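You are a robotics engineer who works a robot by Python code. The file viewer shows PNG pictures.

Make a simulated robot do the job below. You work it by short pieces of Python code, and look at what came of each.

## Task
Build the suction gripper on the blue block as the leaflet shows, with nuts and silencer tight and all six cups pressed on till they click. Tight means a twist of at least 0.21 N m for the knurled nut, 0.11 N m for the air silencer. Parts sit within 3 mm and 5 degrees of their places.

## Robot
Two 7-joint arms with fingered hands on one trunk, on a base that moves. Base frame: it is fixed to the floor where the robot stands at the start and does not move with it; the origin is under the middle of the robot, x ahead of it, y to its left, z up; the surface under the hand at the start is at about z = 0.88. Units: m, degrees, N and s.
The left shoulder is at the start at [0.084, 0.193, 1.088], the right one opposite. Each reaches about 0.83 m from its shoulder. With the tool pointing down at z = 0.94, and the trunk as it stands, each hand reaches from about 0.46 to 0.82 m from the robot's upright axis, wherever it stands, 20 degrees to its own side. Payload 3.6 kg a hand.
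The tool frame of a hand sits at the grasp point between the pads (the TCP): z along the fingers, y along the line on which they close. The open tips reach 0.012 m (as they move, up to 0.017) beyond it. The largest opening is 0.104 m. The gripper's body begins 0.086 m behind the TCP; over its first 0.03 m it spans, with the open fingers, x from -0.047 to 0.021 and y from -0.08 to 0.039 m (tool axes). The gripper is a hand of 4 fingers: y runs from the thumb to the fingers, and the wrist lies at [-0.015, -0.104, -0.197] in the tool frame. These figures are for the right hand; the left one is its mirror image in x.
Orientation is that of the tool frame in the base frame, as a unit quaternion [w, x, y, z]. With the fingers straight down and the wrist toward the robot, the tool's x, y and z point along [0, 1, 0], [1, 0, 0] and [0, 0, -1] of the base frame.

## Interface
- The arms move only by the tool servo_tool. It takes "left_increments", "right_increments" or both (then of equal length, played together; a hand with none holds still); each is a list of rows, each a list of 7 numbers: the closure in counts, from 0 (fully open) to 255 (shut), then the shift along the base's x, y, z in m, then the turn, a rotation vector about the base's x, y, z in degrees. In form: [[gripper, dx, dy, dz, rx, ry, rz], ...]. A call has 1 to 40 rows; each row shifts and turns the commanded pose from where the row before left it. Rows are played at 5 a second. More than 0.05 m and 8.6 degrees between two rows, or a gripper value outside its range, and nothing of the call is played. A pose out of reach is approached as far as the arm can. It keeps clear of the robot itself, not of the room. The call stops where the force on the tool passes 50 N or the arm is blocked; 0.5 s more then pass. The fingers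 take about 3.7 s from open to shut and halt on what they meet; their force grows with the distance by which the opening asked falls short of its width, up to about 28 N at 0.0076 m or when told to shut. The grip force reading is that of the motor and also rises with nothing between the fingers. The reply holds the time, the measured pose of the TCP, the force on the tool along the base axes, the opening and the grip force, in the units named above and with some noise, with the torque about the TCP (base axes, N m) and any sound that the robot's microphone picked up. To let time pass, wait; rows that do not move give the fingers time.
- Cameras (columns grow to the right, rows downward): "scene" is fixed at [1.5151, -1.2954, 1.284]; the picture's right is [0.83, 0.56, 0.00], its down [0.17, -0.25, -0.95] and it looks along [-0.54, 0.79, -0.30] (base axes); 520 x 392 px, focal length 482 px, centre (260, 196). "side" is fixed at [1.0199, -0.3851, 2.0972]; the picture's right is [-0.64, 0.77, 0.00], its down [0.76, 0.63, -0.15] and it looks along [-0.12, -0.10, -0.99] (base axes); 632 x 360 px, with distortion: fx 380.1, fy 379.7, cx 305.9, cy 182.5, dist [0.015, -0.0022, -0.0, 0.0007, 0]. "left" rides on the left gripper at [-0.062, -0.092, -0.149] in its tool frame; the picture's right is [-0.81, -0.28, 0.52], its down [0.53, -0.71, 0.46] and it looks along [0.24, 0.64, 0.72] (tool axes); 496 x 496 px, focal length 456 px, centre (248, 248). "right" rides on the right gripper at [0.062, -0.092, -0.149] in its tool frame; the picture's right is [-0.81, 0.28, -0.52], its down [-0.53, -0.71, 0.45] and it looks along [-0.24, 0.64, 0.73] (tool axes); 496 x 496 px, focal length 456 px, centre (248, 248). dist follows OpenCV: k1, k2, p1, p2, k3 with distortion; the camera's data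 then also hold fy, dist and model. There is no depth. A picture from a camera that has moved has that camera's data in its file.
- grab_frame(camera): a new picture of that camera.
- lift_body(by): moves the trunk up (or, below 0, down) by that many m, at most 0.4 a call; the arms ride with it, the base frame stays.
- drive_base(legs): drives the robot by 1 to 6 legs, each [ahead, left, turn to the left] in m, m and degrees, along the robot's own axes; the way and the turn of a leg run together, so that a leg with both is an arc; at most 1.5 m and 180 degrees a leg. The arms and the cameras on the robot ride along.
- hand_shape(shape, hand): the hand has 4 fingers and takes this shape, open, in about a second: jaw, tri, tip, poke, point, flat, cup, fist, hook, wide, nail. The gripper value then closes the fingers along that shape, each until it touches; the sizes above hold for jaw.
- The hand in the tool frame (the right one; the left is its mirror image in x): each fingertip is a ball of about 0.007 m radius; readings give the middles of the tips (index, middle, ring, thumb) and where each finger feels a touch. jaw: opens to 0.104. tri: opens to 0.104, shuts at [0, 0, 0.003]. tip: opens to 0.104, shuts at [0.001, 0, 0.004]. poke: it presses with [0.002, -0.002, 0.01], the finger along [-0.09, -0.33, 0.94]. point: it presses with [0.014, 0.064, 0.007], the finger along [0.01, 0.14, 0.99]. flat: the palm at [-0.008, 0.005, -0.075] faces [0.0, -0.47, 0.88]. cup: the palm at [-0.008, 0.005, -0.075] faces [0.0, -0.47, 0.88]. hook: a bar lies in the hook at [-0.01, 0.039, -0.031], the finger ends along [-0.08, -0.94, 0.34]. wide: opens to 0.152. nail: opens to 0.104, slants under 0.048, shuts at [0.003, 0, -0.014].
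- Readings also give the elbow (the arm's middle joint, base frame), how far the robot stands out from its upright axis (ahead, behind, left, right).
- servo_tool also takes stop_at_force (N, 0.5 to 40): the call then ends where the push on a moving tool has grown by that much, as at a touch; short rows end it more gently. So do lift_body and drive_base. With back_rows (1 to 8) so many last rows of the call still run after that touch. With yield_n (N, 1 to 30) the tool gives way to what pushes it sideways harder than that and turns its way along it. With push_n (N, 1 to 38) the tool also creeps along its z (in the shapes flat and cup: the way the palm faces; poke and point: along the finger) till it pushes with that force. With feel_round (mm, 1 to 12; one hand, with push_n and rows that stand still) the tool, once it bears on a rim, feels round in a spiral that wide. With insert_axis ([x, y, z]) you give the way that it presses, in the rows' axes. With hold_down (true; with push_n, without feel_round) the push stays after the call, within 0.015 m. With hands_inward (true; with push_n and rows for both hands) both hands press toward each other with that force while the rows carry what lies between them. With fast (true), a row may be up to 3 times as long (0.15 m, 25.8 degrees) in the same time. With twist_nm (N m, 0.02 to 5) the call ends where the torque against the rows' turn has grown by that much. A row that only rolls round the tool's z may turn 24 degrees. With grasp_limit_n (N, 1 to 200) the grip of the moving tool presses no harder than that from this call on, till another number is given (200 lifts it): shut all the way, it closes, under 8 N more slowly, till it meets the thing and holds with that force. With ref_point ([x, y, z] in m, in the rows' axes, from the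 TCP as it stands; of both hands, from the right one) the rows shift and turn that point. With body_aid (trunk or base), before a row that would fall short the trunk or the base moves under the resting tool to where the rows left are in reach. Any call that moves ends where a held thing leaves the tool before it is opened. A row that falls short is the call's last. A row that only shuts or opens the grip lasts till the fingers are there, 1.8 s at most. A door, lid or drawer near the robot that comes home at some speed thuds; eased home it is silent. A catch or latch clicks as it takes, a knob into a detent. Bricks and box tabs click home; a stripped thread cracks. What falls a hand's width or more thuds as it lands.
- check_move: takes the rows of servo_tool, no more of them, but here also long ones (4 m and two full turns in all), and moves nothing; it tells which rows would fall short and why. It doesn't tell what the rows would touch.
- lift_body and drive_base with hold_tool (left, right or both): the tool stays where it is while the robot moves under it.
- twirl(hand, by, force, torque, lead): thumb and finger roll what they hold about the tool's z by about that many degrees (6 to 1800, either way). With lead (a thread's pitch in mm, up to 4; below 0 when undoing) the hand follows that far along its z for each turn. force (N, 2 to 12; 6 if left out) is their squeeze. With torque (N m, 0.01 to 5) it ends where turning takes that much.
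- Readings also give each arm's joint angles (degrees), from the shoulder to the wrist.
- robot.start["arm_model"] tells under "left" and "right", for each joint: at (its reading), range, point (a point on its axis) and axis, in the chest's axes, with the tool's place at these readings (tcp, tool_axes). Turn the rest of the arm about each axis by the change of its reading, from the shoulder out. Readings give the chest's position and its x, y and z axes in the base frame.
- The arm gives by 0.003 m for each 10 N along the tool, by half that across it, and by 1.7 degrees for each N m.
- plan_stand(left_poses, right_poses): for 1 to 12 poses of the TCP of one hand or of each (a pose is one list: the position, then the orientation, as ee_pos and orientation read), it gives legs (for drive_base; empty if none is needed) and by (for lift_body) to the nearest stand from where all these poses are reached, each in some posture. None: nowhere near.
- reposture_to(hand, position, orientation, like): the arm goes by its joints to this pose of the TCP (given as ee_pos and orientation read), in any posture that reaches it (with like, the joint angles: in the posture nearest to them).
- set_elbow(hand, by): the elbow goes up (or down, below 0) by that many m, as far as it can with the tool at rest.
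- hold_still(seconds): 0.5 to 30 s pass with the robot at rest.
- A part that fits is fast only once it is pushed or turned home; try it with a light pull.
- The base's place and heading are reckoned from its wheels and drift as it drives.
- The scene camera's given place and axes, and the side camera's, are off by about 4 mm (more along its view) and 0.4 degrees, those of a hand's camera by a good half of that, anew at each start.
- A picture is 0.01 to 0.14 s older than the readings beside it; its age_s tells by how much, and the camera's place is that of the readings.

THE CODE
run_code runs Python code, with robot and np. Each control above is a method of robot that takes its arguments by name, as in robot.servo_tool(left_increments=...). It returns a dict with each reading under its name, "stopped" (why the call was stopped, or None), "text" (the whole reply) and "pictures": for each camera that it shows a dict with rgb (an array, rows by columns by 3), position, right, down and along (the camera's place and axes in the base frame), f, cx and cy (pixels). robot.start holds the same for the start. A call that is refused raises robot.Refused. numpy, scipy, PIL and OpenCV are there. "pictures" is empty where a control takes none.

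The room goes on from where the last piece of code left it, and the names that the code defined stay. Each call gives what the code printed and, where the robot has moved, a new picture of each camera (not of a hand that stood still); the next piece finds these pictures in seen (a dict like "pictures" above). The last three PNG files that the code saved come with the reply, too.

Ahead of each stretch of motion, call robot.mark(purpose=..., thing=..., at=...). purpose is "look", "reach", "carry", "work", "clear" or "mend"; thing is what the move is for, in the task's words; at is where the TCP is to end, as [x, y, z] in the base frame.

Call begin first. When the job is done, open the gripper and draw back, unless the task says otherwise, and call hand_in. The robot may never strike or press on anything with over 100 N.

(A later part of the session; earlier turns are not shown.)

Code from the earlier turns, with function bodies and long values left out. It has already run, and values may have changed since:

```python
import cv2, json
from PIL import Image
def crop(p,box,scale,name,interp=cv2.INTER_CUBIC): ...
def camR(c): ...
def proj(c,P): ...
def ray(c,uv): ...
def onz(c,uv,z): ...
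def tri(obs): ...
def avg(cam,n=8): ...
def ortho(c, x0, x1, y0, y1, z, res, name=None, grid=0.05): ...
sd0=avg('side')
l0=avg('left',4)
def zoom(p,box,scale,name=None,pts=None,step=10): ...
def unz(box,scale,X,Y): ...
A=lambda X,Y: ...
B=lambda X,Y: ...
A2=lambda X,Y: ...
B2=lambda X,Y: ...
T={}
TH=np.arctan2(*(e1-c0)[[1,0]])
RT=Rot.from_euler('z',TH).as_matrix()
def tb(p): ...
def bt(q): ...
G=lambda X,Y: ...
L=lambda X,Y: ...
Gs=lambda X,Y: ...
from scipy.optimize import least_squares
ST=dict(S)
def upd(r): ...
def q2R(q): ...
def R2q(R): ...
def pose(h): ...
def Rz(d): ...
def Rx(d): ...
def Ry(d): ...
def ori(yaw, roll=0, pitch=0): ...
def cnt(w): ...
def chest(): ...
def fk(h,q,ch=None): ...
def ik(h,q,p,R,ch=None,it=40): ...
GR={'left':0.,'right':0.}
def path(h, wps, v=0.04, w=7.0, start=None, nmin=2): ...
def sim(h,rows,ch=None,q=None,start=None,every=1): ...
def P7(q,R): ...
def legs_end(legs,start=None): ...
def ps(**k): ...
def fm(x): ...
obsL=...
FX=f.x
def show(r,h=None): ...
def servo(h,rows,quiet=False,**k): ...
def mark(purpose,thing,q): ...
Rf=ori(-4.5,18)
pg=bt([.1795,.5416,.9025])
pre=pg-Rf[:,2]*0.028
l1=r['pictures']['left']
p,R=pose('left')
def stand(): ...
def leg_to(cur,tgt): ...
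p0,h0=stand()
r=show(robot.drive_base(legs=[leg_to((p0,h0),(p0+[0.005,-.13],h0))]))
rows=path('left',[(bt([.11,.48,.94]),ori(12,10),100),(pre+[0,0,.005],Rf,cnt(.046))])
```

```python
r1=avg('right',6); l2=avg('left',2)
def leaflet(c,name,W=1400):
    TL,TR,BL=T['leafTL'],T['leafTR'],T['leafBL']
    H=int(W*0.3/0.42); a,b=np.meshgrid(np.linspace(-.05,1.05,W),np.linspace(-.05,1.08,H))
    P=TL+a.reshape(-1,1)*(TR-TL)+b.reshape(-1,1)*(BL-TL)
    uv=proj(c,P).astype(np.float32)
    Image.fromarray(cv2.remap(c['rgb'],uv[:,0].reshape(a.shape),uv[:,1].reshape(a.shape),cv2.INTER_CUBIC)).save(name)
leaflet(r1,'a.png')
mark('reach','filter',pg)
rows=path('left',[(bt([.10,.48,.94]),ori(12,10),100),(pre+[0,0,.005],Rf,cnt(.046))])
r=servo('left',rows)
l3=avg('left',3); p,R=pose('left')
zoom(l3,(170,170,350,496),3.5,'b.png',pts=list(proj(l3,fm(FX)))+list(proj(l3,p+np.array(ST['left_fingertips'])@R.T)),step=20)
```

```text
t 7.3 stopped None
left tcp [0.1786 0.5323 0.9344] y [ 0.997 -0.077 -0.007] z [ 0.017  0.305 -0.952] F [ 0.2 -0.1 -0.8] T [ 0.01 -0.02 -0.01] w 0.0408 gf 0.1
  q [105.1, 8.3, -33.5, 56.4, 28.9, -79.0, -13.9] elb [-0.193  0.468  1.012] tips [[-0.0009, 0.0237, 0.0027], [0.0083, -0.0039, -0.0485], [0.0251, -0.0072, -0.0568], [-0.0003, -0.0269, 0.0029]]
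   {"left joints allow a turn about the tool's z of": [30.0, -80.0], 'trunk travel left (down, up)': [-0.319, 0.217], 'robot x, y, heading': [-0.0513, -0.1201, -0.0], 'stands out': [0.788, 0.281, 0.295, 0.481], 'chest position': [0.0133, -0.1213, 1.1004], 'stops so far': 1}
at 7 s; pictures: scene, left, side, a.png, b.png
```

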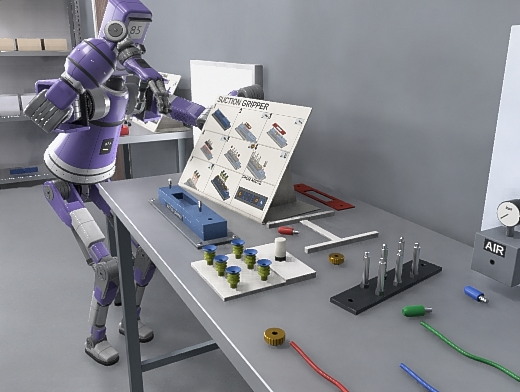

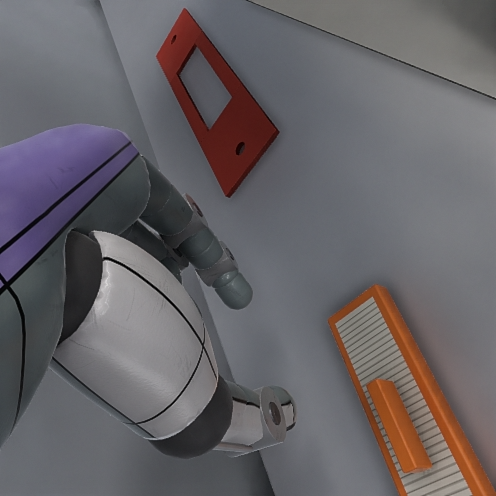

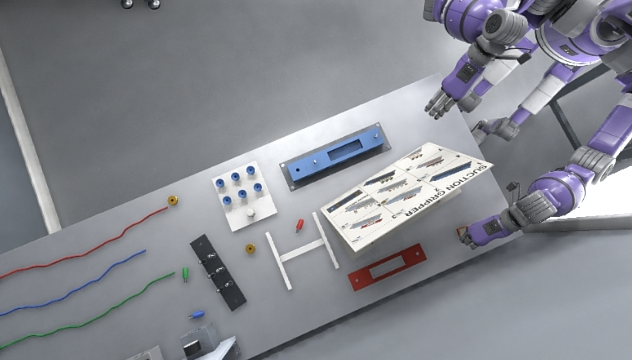

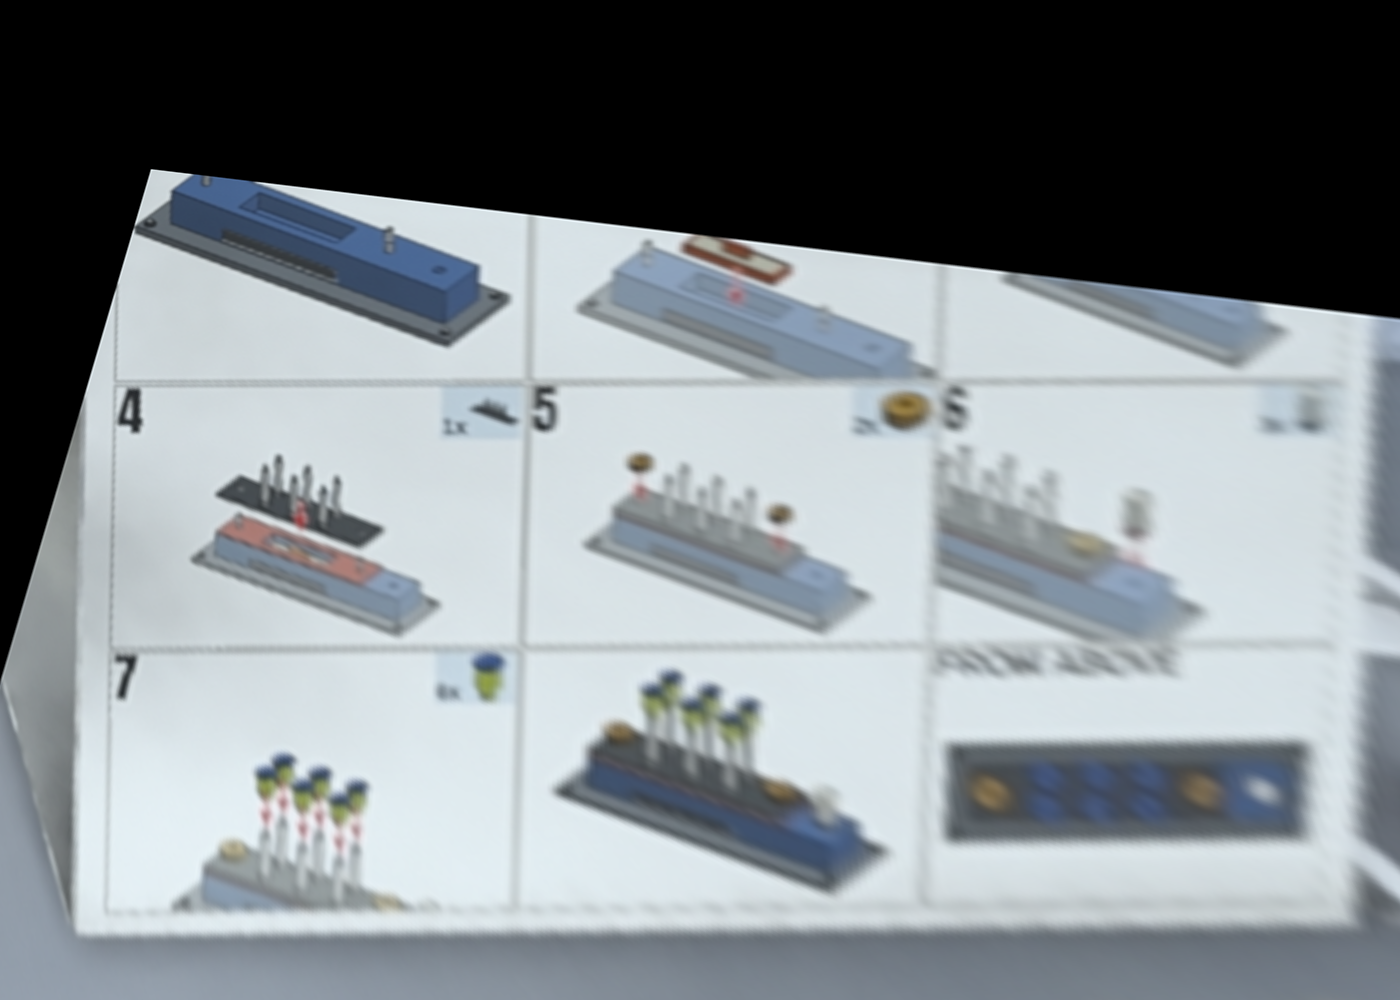

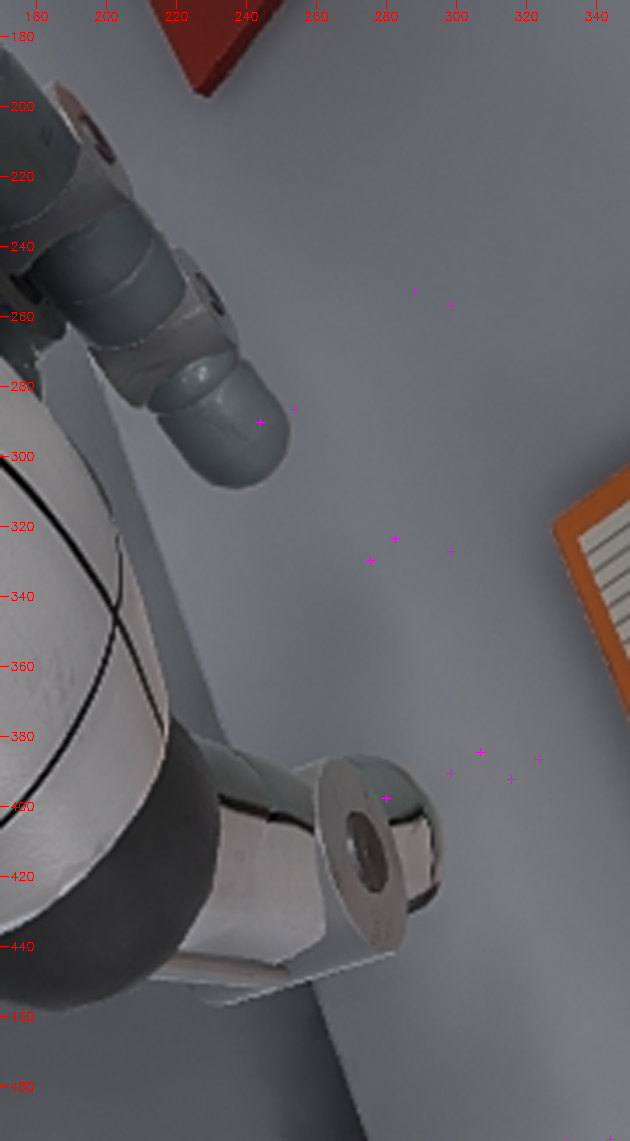

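```python
sd1=avg('side',4)
a=zoom(sd0,(430,190,540,270),6); b=zoom(sd1,(430,190,540,270),6)
Image.fromarray(np.hstack([a,b])).save('a.png')
GC=bt(np.array([[.5643,.4897,.883],[.5652,.5453,.883],[.3146,.544,.883],[.3137,.4887,.883],[.544,.5166,.883],[.3348,.5169,.883]]))
a=zoom(l3,(130,0,496,496),2,pts=list(proj(l3,GC))+list(proj(l3,fm(FX))),step=20)
b=zoom(l2,(100,0,300,496),2,pts=list(proj(l2,GC))+list(proj(l2,fm(FX))),step=20)
Image.fromarray(np.hstack([a,b])).save('b.png')
```

```text
at 7 s; pictures: a.png, b.png
```

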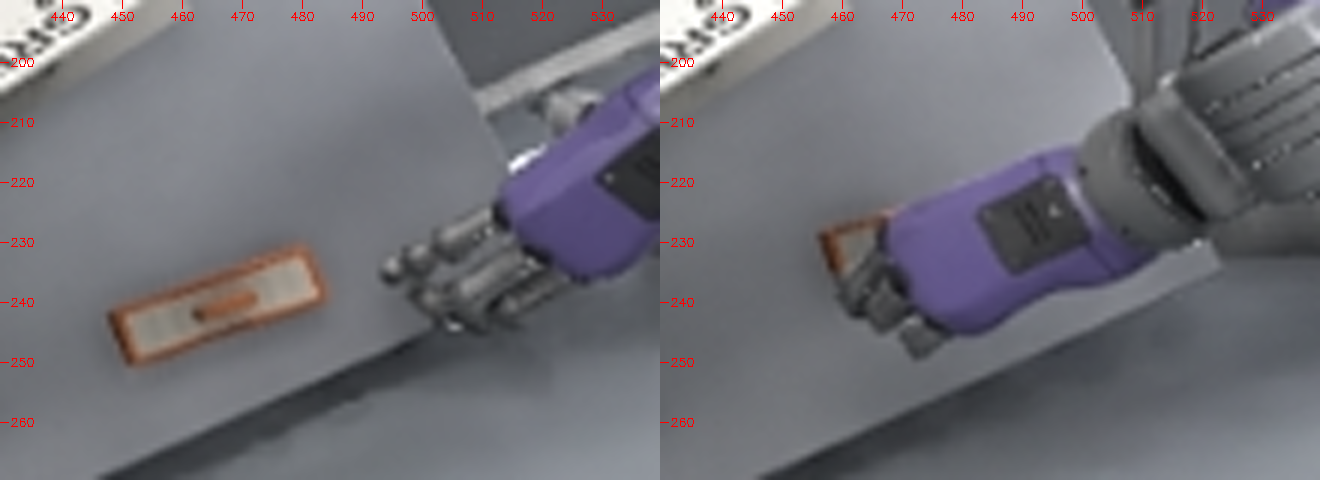

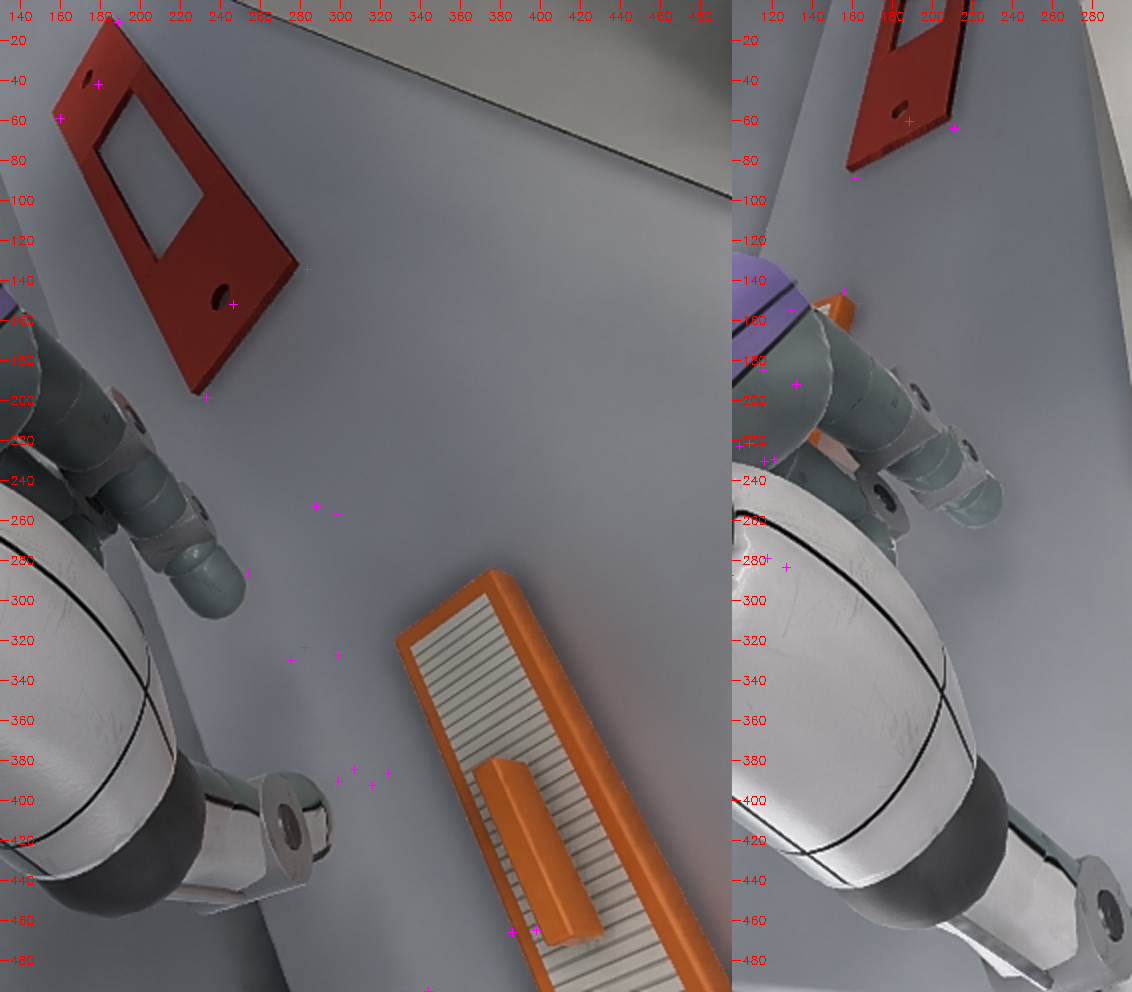

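```python
l3=avg('left',4)
zoom(l3,(315,275,496,496),6,'a.png')
zoom(l3,(145,0,295,205),6,'b.png')
```

```text
at 7 s; pictures: a.png, b.png
```

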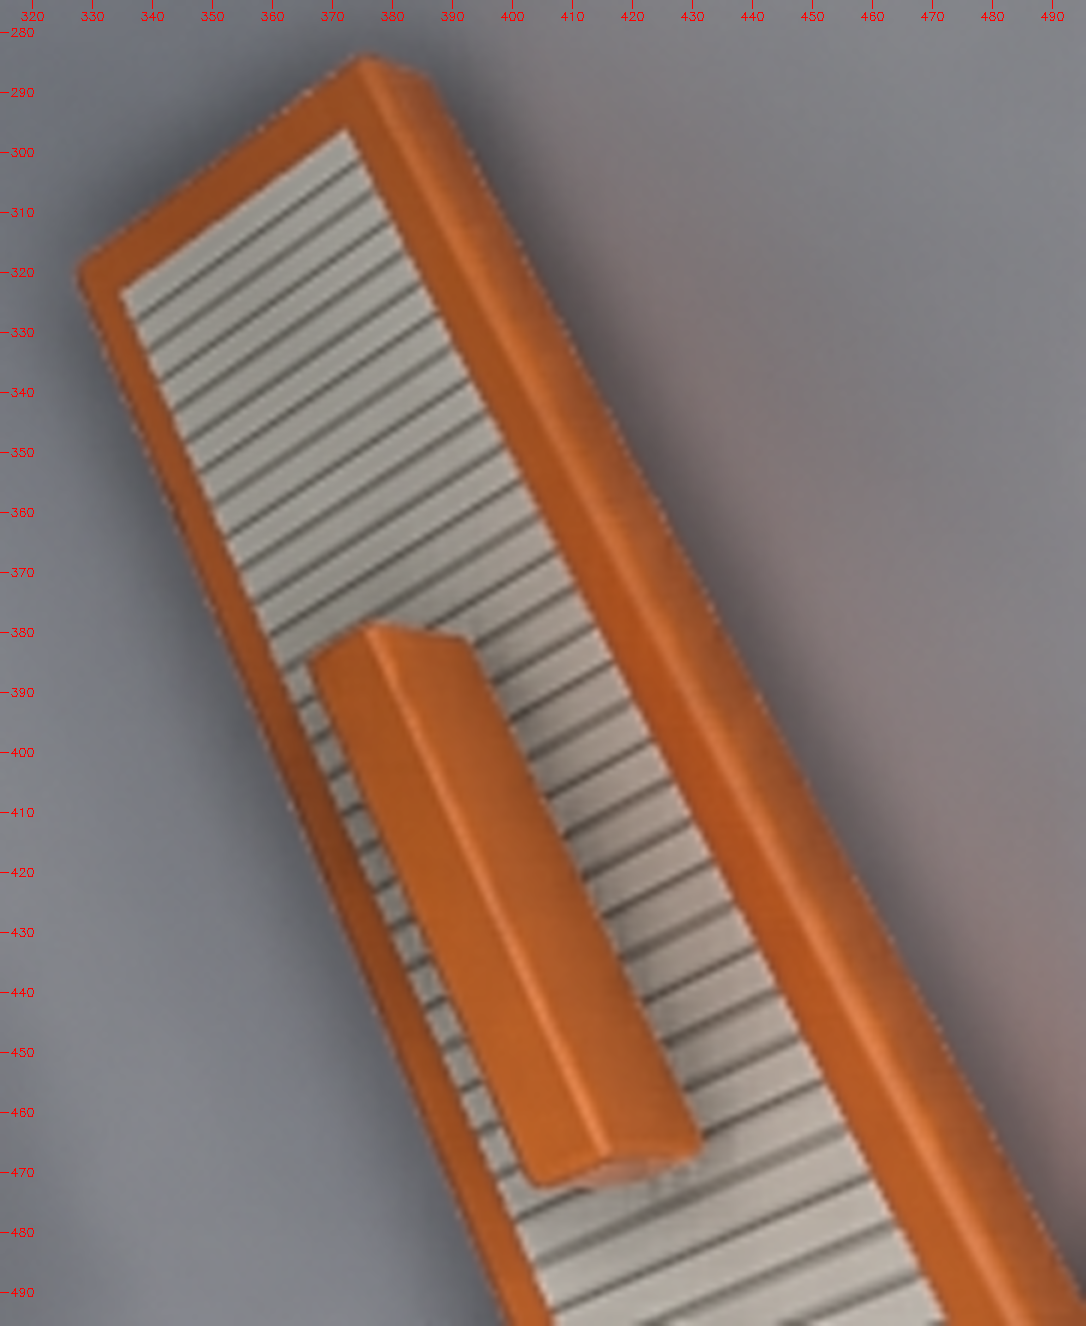

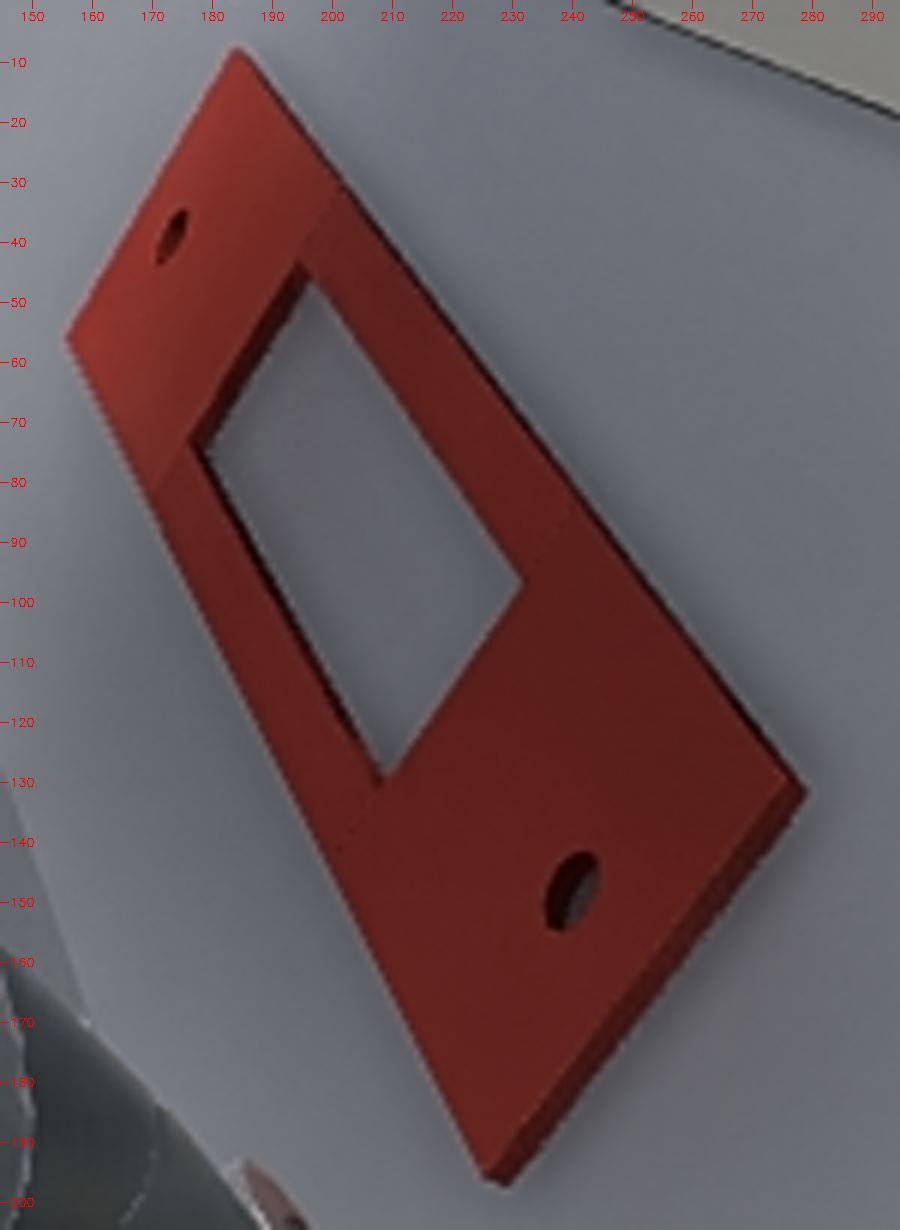

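```python
from scipy import ndimage as ndi
def circ_fit(im,c0,r0,a0,a1,rng=5,n=40):
    g=im.astype(np.float32); c=np.array(c0,float); r=r0
    for it in range(3):
        pts=[]
        for a in np.radians(np.linspace(a0,a1,n)):
            t=np.arange(r-rng,r+rng,.25); xs=c[0]+t*np.cos(a); ys=c[1]+t*np.sin(a)
            pr=np.stack([ndi.map_coordinates(g[...,k],[ys,xs],order=1) for k in range(3)],1)
            d=np.linalg.norm(ndi.gaussian_filter1d(pr,3,axis=0,order=1),axis=1); i=d.argmax(); pts.append((xs[i],ys[i]))
        pts=np.array(pts)
        f=least_squares(lambda x:np.linalg.norm(pts-x[:2],axis=1)-x[2],[*c,r],loss='soft_l1',f_scale=.4); c=f.x[:2]; r=f.x[2]; rng=max(2,rng*.6)
    return c,r,np.abs(f.fun).mean()
p,R=pose('left')
c,rr,e=circ_fit(l3['rgb'],(236.3,293.3),16,-20,140); pp=proj(l3,p+R@ST['left_fingertips'][0])[0]; dep=(p+R@ST['left_fingertips'][0]-l3['position'])@l3['along']
print(c,rr,e,pp,dep,rr*dep/456,(pp-c)*dep/456)
cb,rb,e=circ_fit(l2['rgb'],(222,250),14,-30,120)
camL=dict(position=np.array([-.062,-.092,-.149]),right=R.T@l3['right'],down=R.T@l3['down'],along=R.T@l3['along'],f=455.9,cx=248,cy=248); camL['position']=R.T@(l3['position']-p); print(camL)
print(cb,rb,e,proj(camL,[0.0003, 0.0523, 0.0035]))
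COR={'left':np.r_[(pp-c)*dep/456,0],'right':np.zeros(3)}
def cor(c,h):
    d=dict(c); d['position']=np.array(c['position'])+COR[h]@camR(c); return d
c3=cor(l3,'left')
Zg=lambda X,Y:unz((145,0),6,X,Y); Zf=lambda X,Y:unz((315,275),6,X,Y)
og=np.array([Zg(*a) for a in [(236,44),(64,338),(485,1181),(787,772),(299,260),(187,441),(385,789),(524,583),(172,237),(572,891),(808,792),(507,1191)]])
def gm(x):
    u,v,yaw,z,W,t,wl,ww,hl=x; Lh=.125
    Q=np.array([[Lh,-W,0],[Lh,W,0],[-Lh,W,0],[-Lh,-W,0],[wl,-ww,0],[wl,ww,0],[-wl,ww,0],[-wl,-ww,0],[hl,0,0],[-hl,0,0],[-Lh,-W,-t],[-Lh,W,-t]])
    return bt(Q@Rz(yaw).T+[u,v,z])
f=least_squares(lambda x:(proj(c3,gm(x))-og).ravel(),[.44,.517,0,.883,.028,.003,.056,.016,.105]); print('gasket',f.x,np.abs(f.fun).max()); GX=f.x
of=np.array([Zf(*a) for a in [(365,50),(72,270),(425,76),(368,620),(306,662),(530,1193),(610,1156),(468,638),(708,1155)]]); idx=[0,1,4,7,8,9,10,11,12]
f=least_squares(lambda x:(proj(c3,fm(np.r_[x[:4],.055,x[4:]])[idx])-of).ravel(),np.r_[.14,.51,-4,.89,FX[5:]]); print('filter',f.x,np.abs(f.fun).max())
c0_=cor(l0,'left')
f0=least_squares(lambda x:(proj(c0_,fm(np.r_[x[:4],.055,x[4:]]))-obsL).ravel(),np.r_[FX[:4],FX[5:]]); print('filter0',f0.x,np.abs(f0.fun).max())
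```

```text
[236.5702 293.388 ] 15.67061551446066 0.08181940015184815 [244.02   290.0991] 0.2000420895790724 0.0068745234046117135 [ 0.0033 -0.0014]
{'position': array([-0.0614, -0.0924, -0.1497]), 'right': array([-0.8102, -0.2734,  0.5186]), 'down': array([ 0.532 , -0.7143,  0.4545]), 'along': array([0.2463, 0.6441, 0.7243]), 'f': 455.9, 'cx': 248, 'cy': 248}
[221.1862 248.7699] 13.702971014357853 0.1609759360059475 [[226.9589 246.0143]]
gasket [0.4406 0.5144 0.1581 0.8863 0.0282 0.0033 0.0558 0.0158 0.105 ] 0.8314862977419466
filter [ 0.1308  0.5124 -7.9114  0.891   0.0148  0.0078  0.016   0.0027  0.0114] 0.48514402295688797
filter0 [ 0.1807  0.5383 -4.5013  0.8924  0.0146  0.0083  0.0158  0.0026  0.0113] 1.5143198342411068
at 7 s; pictures: none, as the robot has not moved
```

```python
ZT=0.883
FX=np.r_[f.x[:4],.055,f.x[4:]]
Rf=ori(FX[2],15)
pg=bt([FX[0],FX[1],.8997])-Rf@[-.0004,-.001,.003]
mark('reach','filter',pg)
rows=path('left',[(pg-Rf[:,2]*.018,Rf,cnt(.052)),(pg,Rf,cnt(.052))],v=0.015)
r=servo('left',rows)
l4=avg('left',3); c4=cor(l4,'left'); p,R=pose('left')
zoom(l4,(200,230,400,496),4.5,'b.png',pts=list(proj(c4,fm(FX)))+list(proj(c4,p+np.array(ST['left_fingertips'])@R.T)),step=20)
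```

```text
t 9.2 stopped None
left tcp [0.1318 0.5126 0.9017] y [ 0.991 -0.134  0.001] z [ 0.037  0.263 -0.964] F [-0.2 -0.2  0.4] T [0.   0.   0.01] w 0.0511 gf 0.1
  q [93.5, 14.8, -31.3, 76.4, 31.9, -84.3, -11.7] elb [-0.232  0.487  0.957] tips [[0.0001, 0.033, 0.0045], [0.0091, -0.004, -0.047], [0.0251, -0.0067, -0.0549], [-0.0003, -0.0344, 0.0027]]
   {"left joints allow a turn about the tool's z of": [50.0, -110.0], 'trunk travel left (down, up)': [-0.319, 0.217], 'robot x, y, heading': [-0.0513, -0.1201, -0.0], 'stands out': [0.74, 0.281, 0.331, 0.481], 'chest position': [0.0133, -0.1214, 1.1004], 'stops so far': 1}
at 9 s; pictures: scene, left, side, b.png
```

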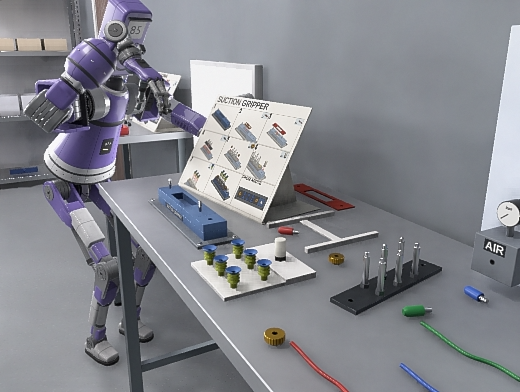

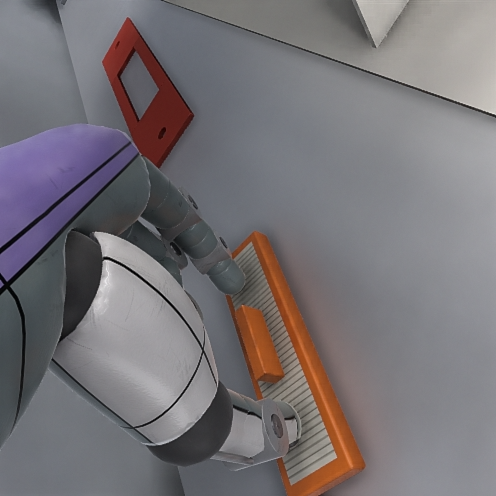

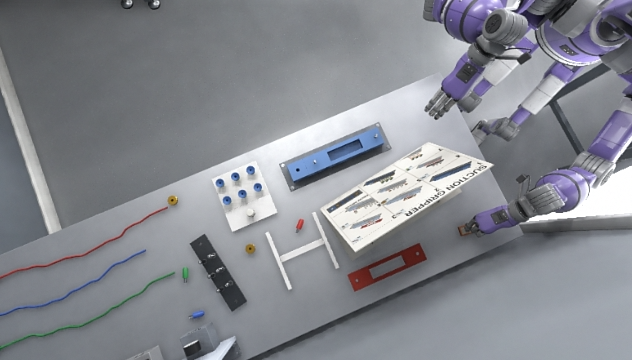

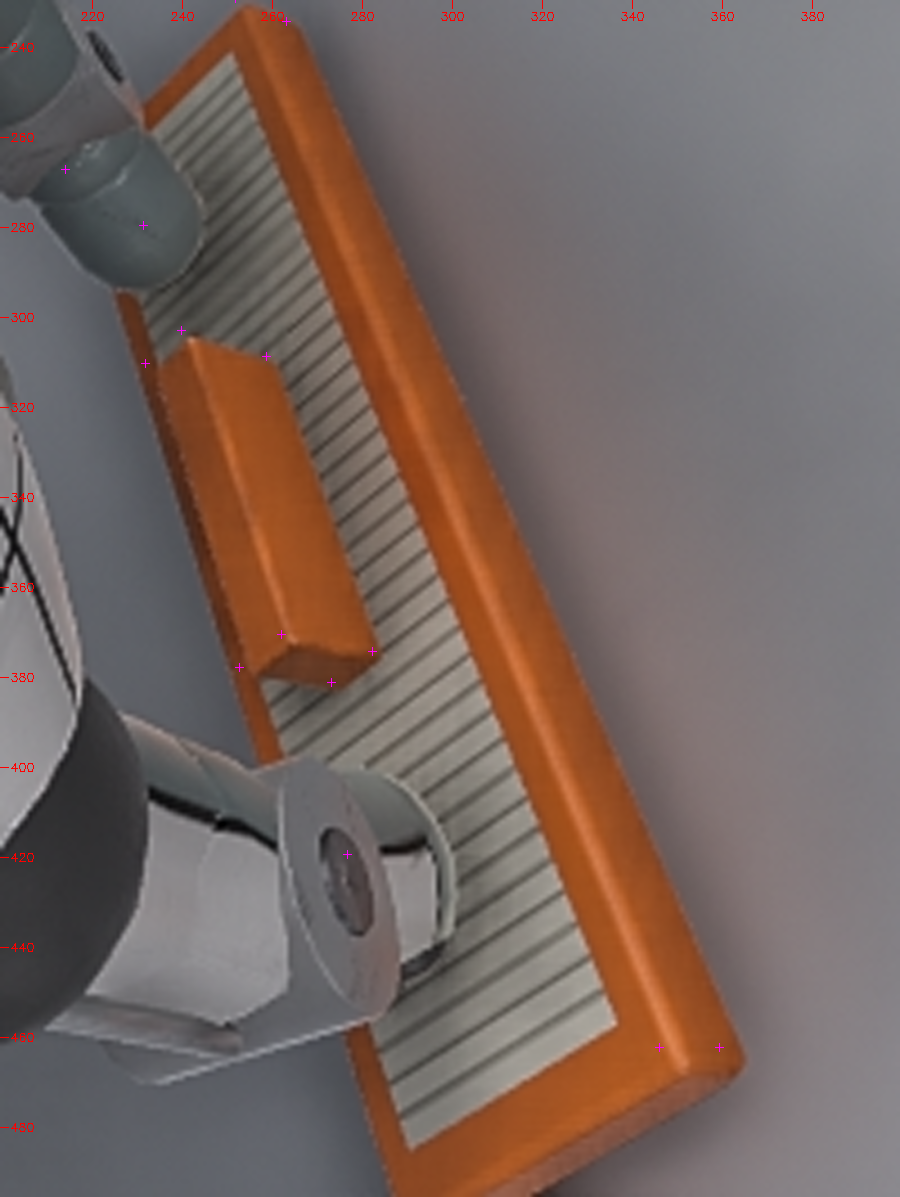

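```python
Z4=lambda X,Y:unz((200,230),4.5,X,Y)
of4=np.array([Z4(*a) for a in [(250,2),(297,24),(192,336),(155,368),(252,677),(291,641),(275,364),(383,657),(342,691),(681,1070),(749,1066)]]); idx4=[0,4,7,8,9,10,11,12,13,3,5]
f=least_squares(lambda x:np.r_[(proj(c3,fm(x)[idx])-of).ravel(),(proj(c4,fm(x)[idx4])-of4).ravel()],FX); print(f.x,np.abs(f.fun).max())
f=least_squares(lambda x:(proj(c4,fm(np.r_[x[:4],.055,x[4:]])[idx4])-of4).ravel(),np.r_[FX[:4],FX[5:]]); print('filter',f.x,np.abs(f.fun).max())
print(circ_fit(l4['rgb'],(229.3,279),15,-20,140))
print([tb(p+R@t) for t in np.array(ST['left_fingertips'])[[0,3]]])
for i in range(5):
    g=robot.grab_frame(camera='left')['pictures']['left']; print(g['position'],g['along'])
```

```text
[ 0.1318  0.514  -7.7847  0.8873  0.0567  0.0152  0.0086  0.0163  0.0027  0.0119] 1.3123014535687787
filter [ 0.1283  0.511  -7.8926  0.892   0.0148  0.0084  0.0158  0.0026  0.0114] 1.138348611535605
(array([229.9259, 278.2486]), np.float64(15.66622848453051), np.float64(0.3118715079039459))
[array([0.1647, 0.5094, 0.8974]), array([0.0978, 0.5176, 0.899 ])]
[ 0.5095 -0.0325  1.03  ] [ 0.7744 -0.0144 -0.6325]
[ 0.5095 -0.0325  1.03  ] [ 0.7744 -0.0144 -0.6325]
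[ 0.5095 -0.0325  1.03  ] [ 0.7744 -0.0144 -0.6325]
[ 0.5095 -0.0325  1.03  ] [ 0.7744 -0.0144 -0.6325]
[ 0.5095 -0.0325  1.03  ] [ 0.7744 -0.0144 -0.6325]
at 9 s; pictures: none, as the robot has not moved
```

```python
def rel(h,d,n=1,g=None,rot=(0,0,0)):
    d=RT@np.array(d,float)/n; w=RT@np.array(rot,float)/n
    return [[float(GR[h] if g is None else g)]+[float(a) for a in d]+[float(a) for a in w] for _ in range(n)]
r=servo('left',rel('left',[-.001,-.001,-.001],1)+rel('left',[0,0,-.004],4),stop_at_force=1.5)
l4=avg('left',3); c4=cor(l4,'left'); p,R=pose('left')
print([tb(p+R@t) for t in np.array(ST['left_fingertips'])[[0,3]]])
zoom(l4,(200,220,400,496),4.5,'b.png',pts=list(proj(c4,p+np.array(ST['left_fingertips'])@R.T)),step=20)
```

```text
t 10.1 stopped stopped in row 2 (left hand): the force on the tool changed by as much as was asked; the commanded pose now lies on the row's line, as far along as the tool got
left tcp [0.1315 0.5123 0.901 ] y [ 0.991 -0.134  0.   ] z [ 0.036  0.266 -0.963] F [-0.7 -0.2  0.9] T [0.01 0.02 0.03] w 0.052 gf 0.1
  q [93.4, 14.8, -31.3, 76.7, 31.8, -84.4, -11.5] elb [-0.234  0.487  0.958] tips [[0.0001, 0.033, 0.0045], [0.0091, -0.004, -0.047], [0.0251, -0.0067, -0.0549], [-0.0003, -0.0344, 0.0027]]
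   {'left_touch': [None, None, None, [-0.0039, -0.0381, 0.0113]], "left joints allow a turn about the tool's z of": [50.0, -120.0], 'trunk travel left (down, up)': [-0.318, 0.218], 'robot x, y, heading': [-0.0513, -0.1201, -0.0], 'stands out': [0.74, 0.281, 0.331, 0.481], 'chest position': [0.0133, -0.1214, 1.1004], 'stops so far': 1, 'stopped in row 2 (left hand)': "the force on the tool changed by as much as was asked; the commanded pose now lies on the row's line, as far along as the tool got"}
[array([0.1644, 0.5092, 0.8967]), array([0.0974, 0.5173, 0.8983])]
at 10 s; pictures: scene, side, b.png
```

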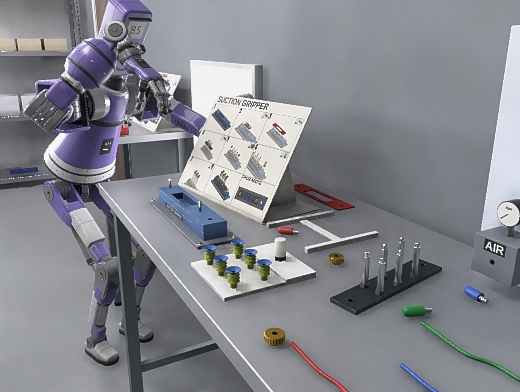

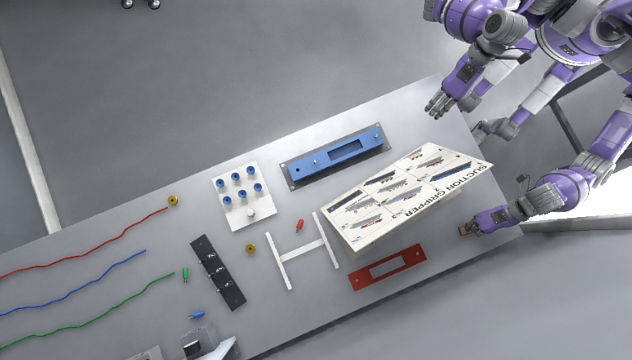

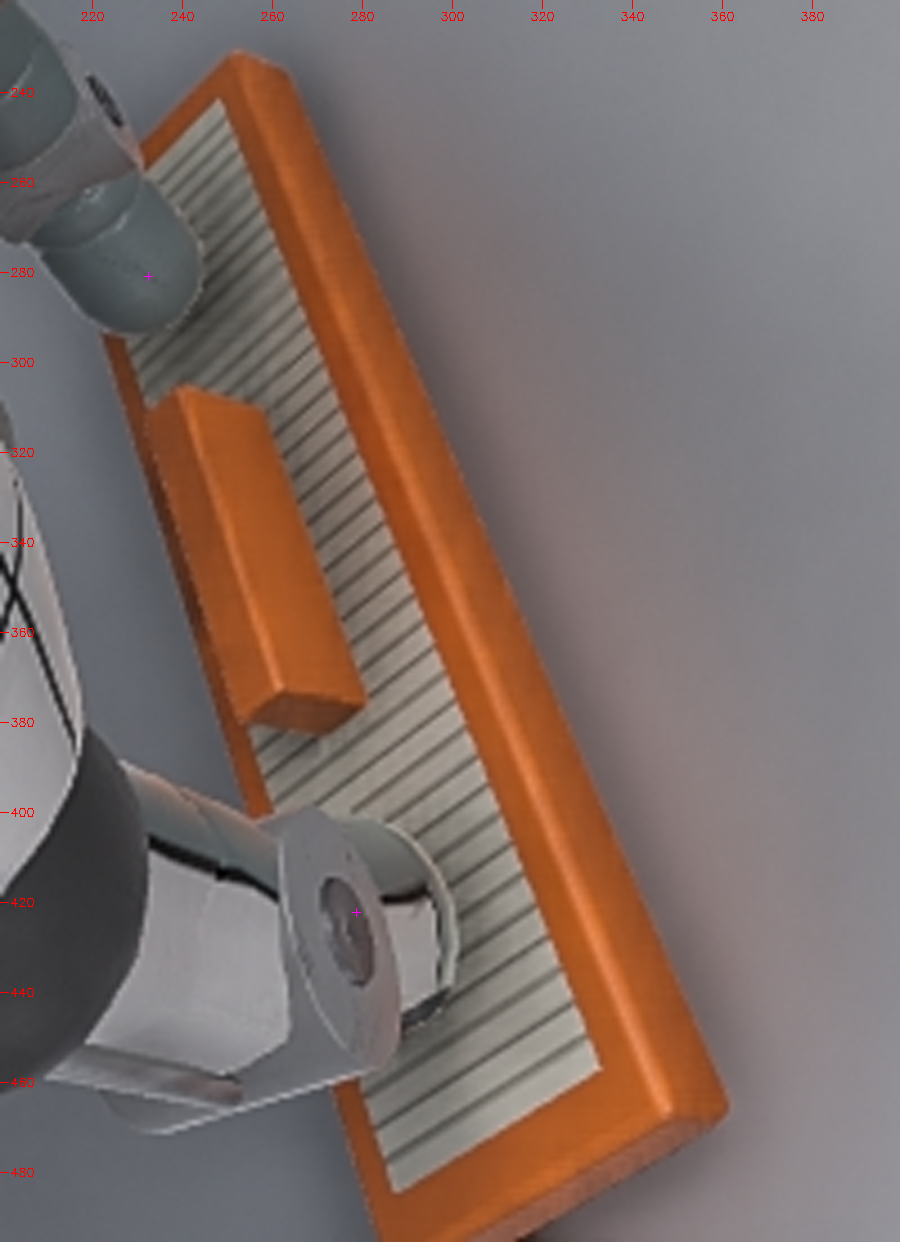

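```python
ZT=0.881
r=servo('left',rel('left',[-.0008,0,.0012],1,g=cnt(.04))+rel('left',[0,0,0],2,g=255),grasp_limit_n=10)
l5=avg('left',2)
zoom(l5,(200,220,400,496),4,'b.png',step=20)
```

```text
t 12.2 stopped None
left tcp [0.1315 0.5131 0.9016] y [ 0.991 -0.134  0.   ] z [ 0.036  0.266 -0.963] F [ 0.4  1.6 -1. ] T [ 0.03 -0.02 -0.01] w 0.0273 gf 9.8
  q [93.4, 14.9, -31.2, 76.9, 31.9, -84.6, -11.5] elb [-0.229  0.488  0.958] tips [[-0.0004, 0.0186, 0.0042], [0.0076, -0.0043, -0.0539], [0.0249, -0.0072, -0.0625], [-0.0004, -0.0217, 0.0026]]
   {'left_mean force': [0.0, -0.04, -0.16], 'left_touch': [[-0.0005, 0.0149, 0.0033], None, None, [0.0006, -0.017, 0.0031]], 'right_mean force': [-0.23, 0.04, 0.04], "left joints allow a turn about the tool's z of": [50.0, -120.0], 'trunk travel left (down, up)': [-0.318, 0.218], 'robot x, y, heading': [-0.0513, -0.1201, -0.0], 'stands out': [0.735, 0.281, 0.331, 0.481], 'chest position': [0.0134, -0.1214, 1.1004], 'stops so far': 1}
at 12 s; pictures: scene, left, side, b.png
```

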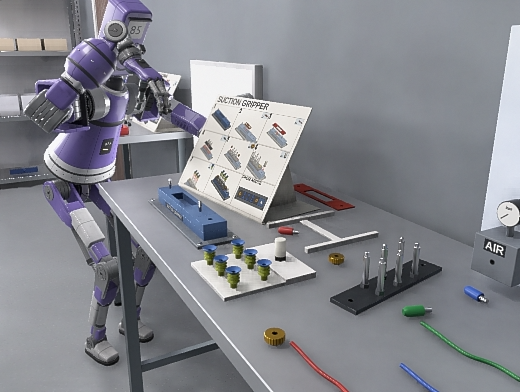

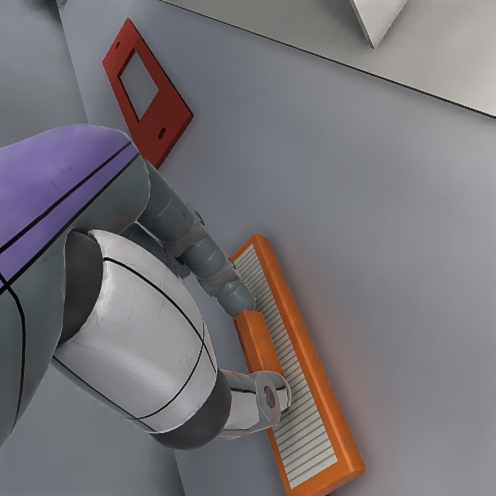

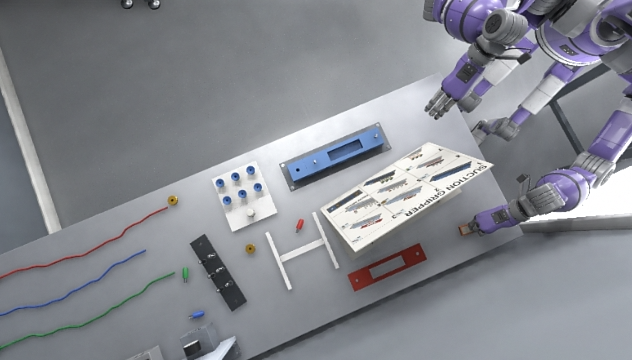

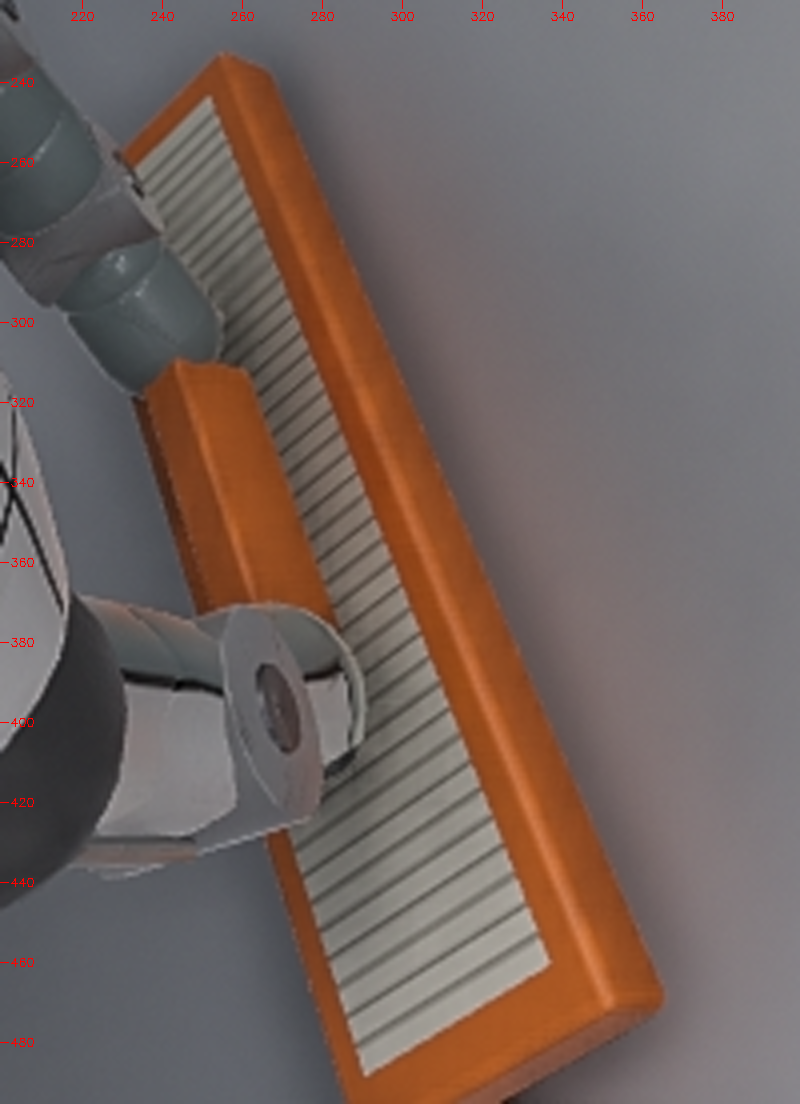

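```python
mark('carry','filter',bt([.414,.129,.92]))
CH0=(np.array(ST['chest position']),np.array(ST['chest axes']),np.array(ST['robot x, y, heading']))
r=show(robot.lift_body(by=0.14)); print(r['chest axes'])
```

```text
t 14.5 stopped None
left tcp [0.1296 0.5129 1.0416] y [ 0.99  -0.14   0.011] z [ 0.048  0.261 -0.964] F [ 0.4  0.7 -0.1] T [-0.01  0.   -0.01] w 0.0274 gf 9.9
  q [84.9, 10.7, -28.0, 66.5, 29.5, -80.5, -17.2] elb [-0.241  0.46   1.11 ] tips [[-0.0004, 0.0186, 0.0042], [0.0079, -0.0031, -0.0573], [0.0251, -0.0054, -0.0648], [-0.0004, -0.0217, 0.0026]]
right tcp [0.1386 0.1453 1.2538] y [ 0.891  0.454 -0.001] z [-0.001 -0.002 -1.   ] F [0.2 0.8 0.4] T [-0.04  0.   -0.01] w 0.1036 gf 0.0
  q [118.8, 46.6, -56.4, 97.7, -109.2, 102.6, -137.1] elb [-0.003 -0.136  1.271] tips [[0.0061, 0.0585, 0.0032], [-0.0115, 0.0591, 0.0042], [-0.0278, 0.0586, 0.0], [-0.0004, -0.0596, 0.0017]]
   {'left_touch': [[-0.0003, 0.0153, 0.0037], None, None, [-0.0007, -0.0173, 0.0031]], 'trunk travel left (down, up)': [-0.458, 0.078], 'robot x, y, heading': [-0.0512, -0.1201, -0.0], 'stands out': [0.734, 0.26, 0.308, 0.48], 'chest position': [-0.0173, -0.1209, 1.2367], 'stops so far': 1}
[[0.9257, 0.0008, -0.3783], [-0.0009, 1.0, -0.0001], [0.3783, 0.0004, 0.9257]]
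at 14 s; pictures: scene, right, left, side
```

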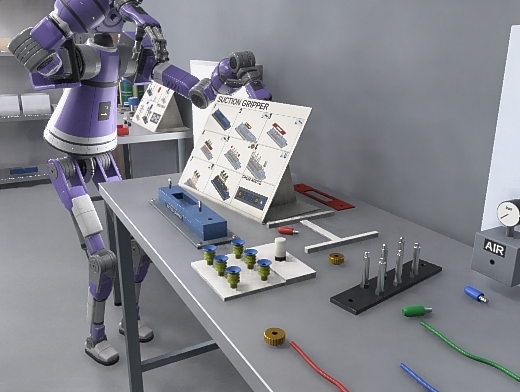

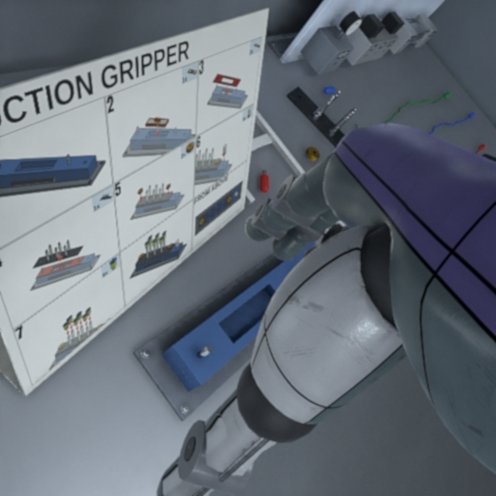

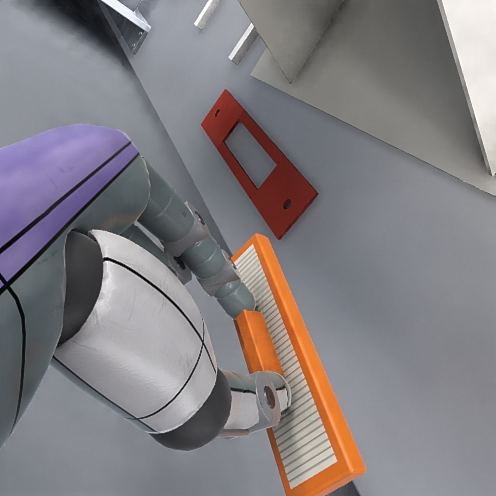

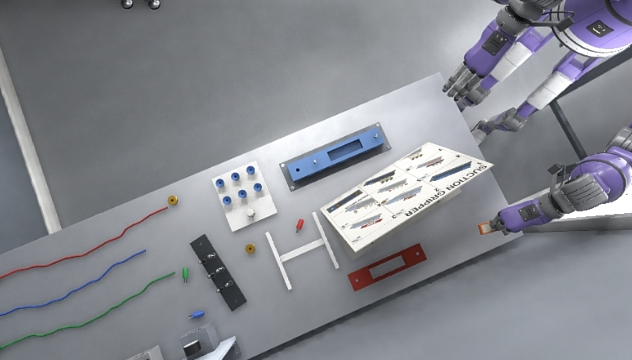

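```python
r2=avg('right',4); l6=avg('left',2)
mark('carry','filter',bt([.414,.129,.92]))
rows=path('left',[(bt([.055,.46,1.035]),Rf),(bt([.03,.39,1.02]),Rf)],v=0.03)
sim('left',rows,every=3)
r=servo('left',rows)
```

```text
0 tcp [0.119 0.509 1.041] elb [-0.247  0.463  1.101] wr [0.009 0.486 1.235] [ 83.  12. -28.  71.  30. -82. -16.] 0.0
3 tcp [0.059 0.466 1.036] elb [-0.282  0.469  1.059] wr [-0.05   0.444  1.23 ] [ 73.  16. -28.  94.  29. -93.  -7.] 0.0
6 tcp [0.031 0.4   1.022] elb [-0.289  0.449  1.033] wr [-0.077  0.378  1.217] [ 68.  13. -32. 106.  24. -99.   1.] 0.0
7 tcp [0.03 0.39 1.02] elb [-0.288  0.444  1.03 ] wr [-0.079  0.368  1.215] [ 67.  13. -33. 107.  23. -99.   2.] 0.0002
t 16.5 stopped None
left tcp [0.0306 0.3898 1.0207] y [ 0.99  -0.141 -0.   ] z [ 0.037  0.259 -0.965] F [-0.   0.4  0.6] T [ 0.02  0.02 -0.01] w 0.0274 gf 9.7
  q [67.6, 12.4, -32.9, 106.8, 22.9, -99.5, 1.5] elb [-0.285  0.443  1.03 ] tips [[-0.0004, 0.0186, 0.0042], [0.0079, -0.0031, -0.0573], [0.0251, -0.0054, -0.0648], [-0.0004, -0.0217, 0.0026]]
   {'left_touch': [[-0.0009, 0.0149, 0.0047], None, None, [-0.0005, -0.0176, 0.0025]], "left joints allow a turn about the tool's z of": [130.0, -100.0], 'trunk travel left (down, up)': [-0.458, 0.078], 'robot x, y, heading': [-0.0513, -0.1201, -0.0], 'stands out': [0.612, 0.26, 0.311, 0.48], 'chest position': [-0.0176, -0.121, 1.2368], 'stops so far': 1}
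at 17 s; pictures: scene, left, side
```

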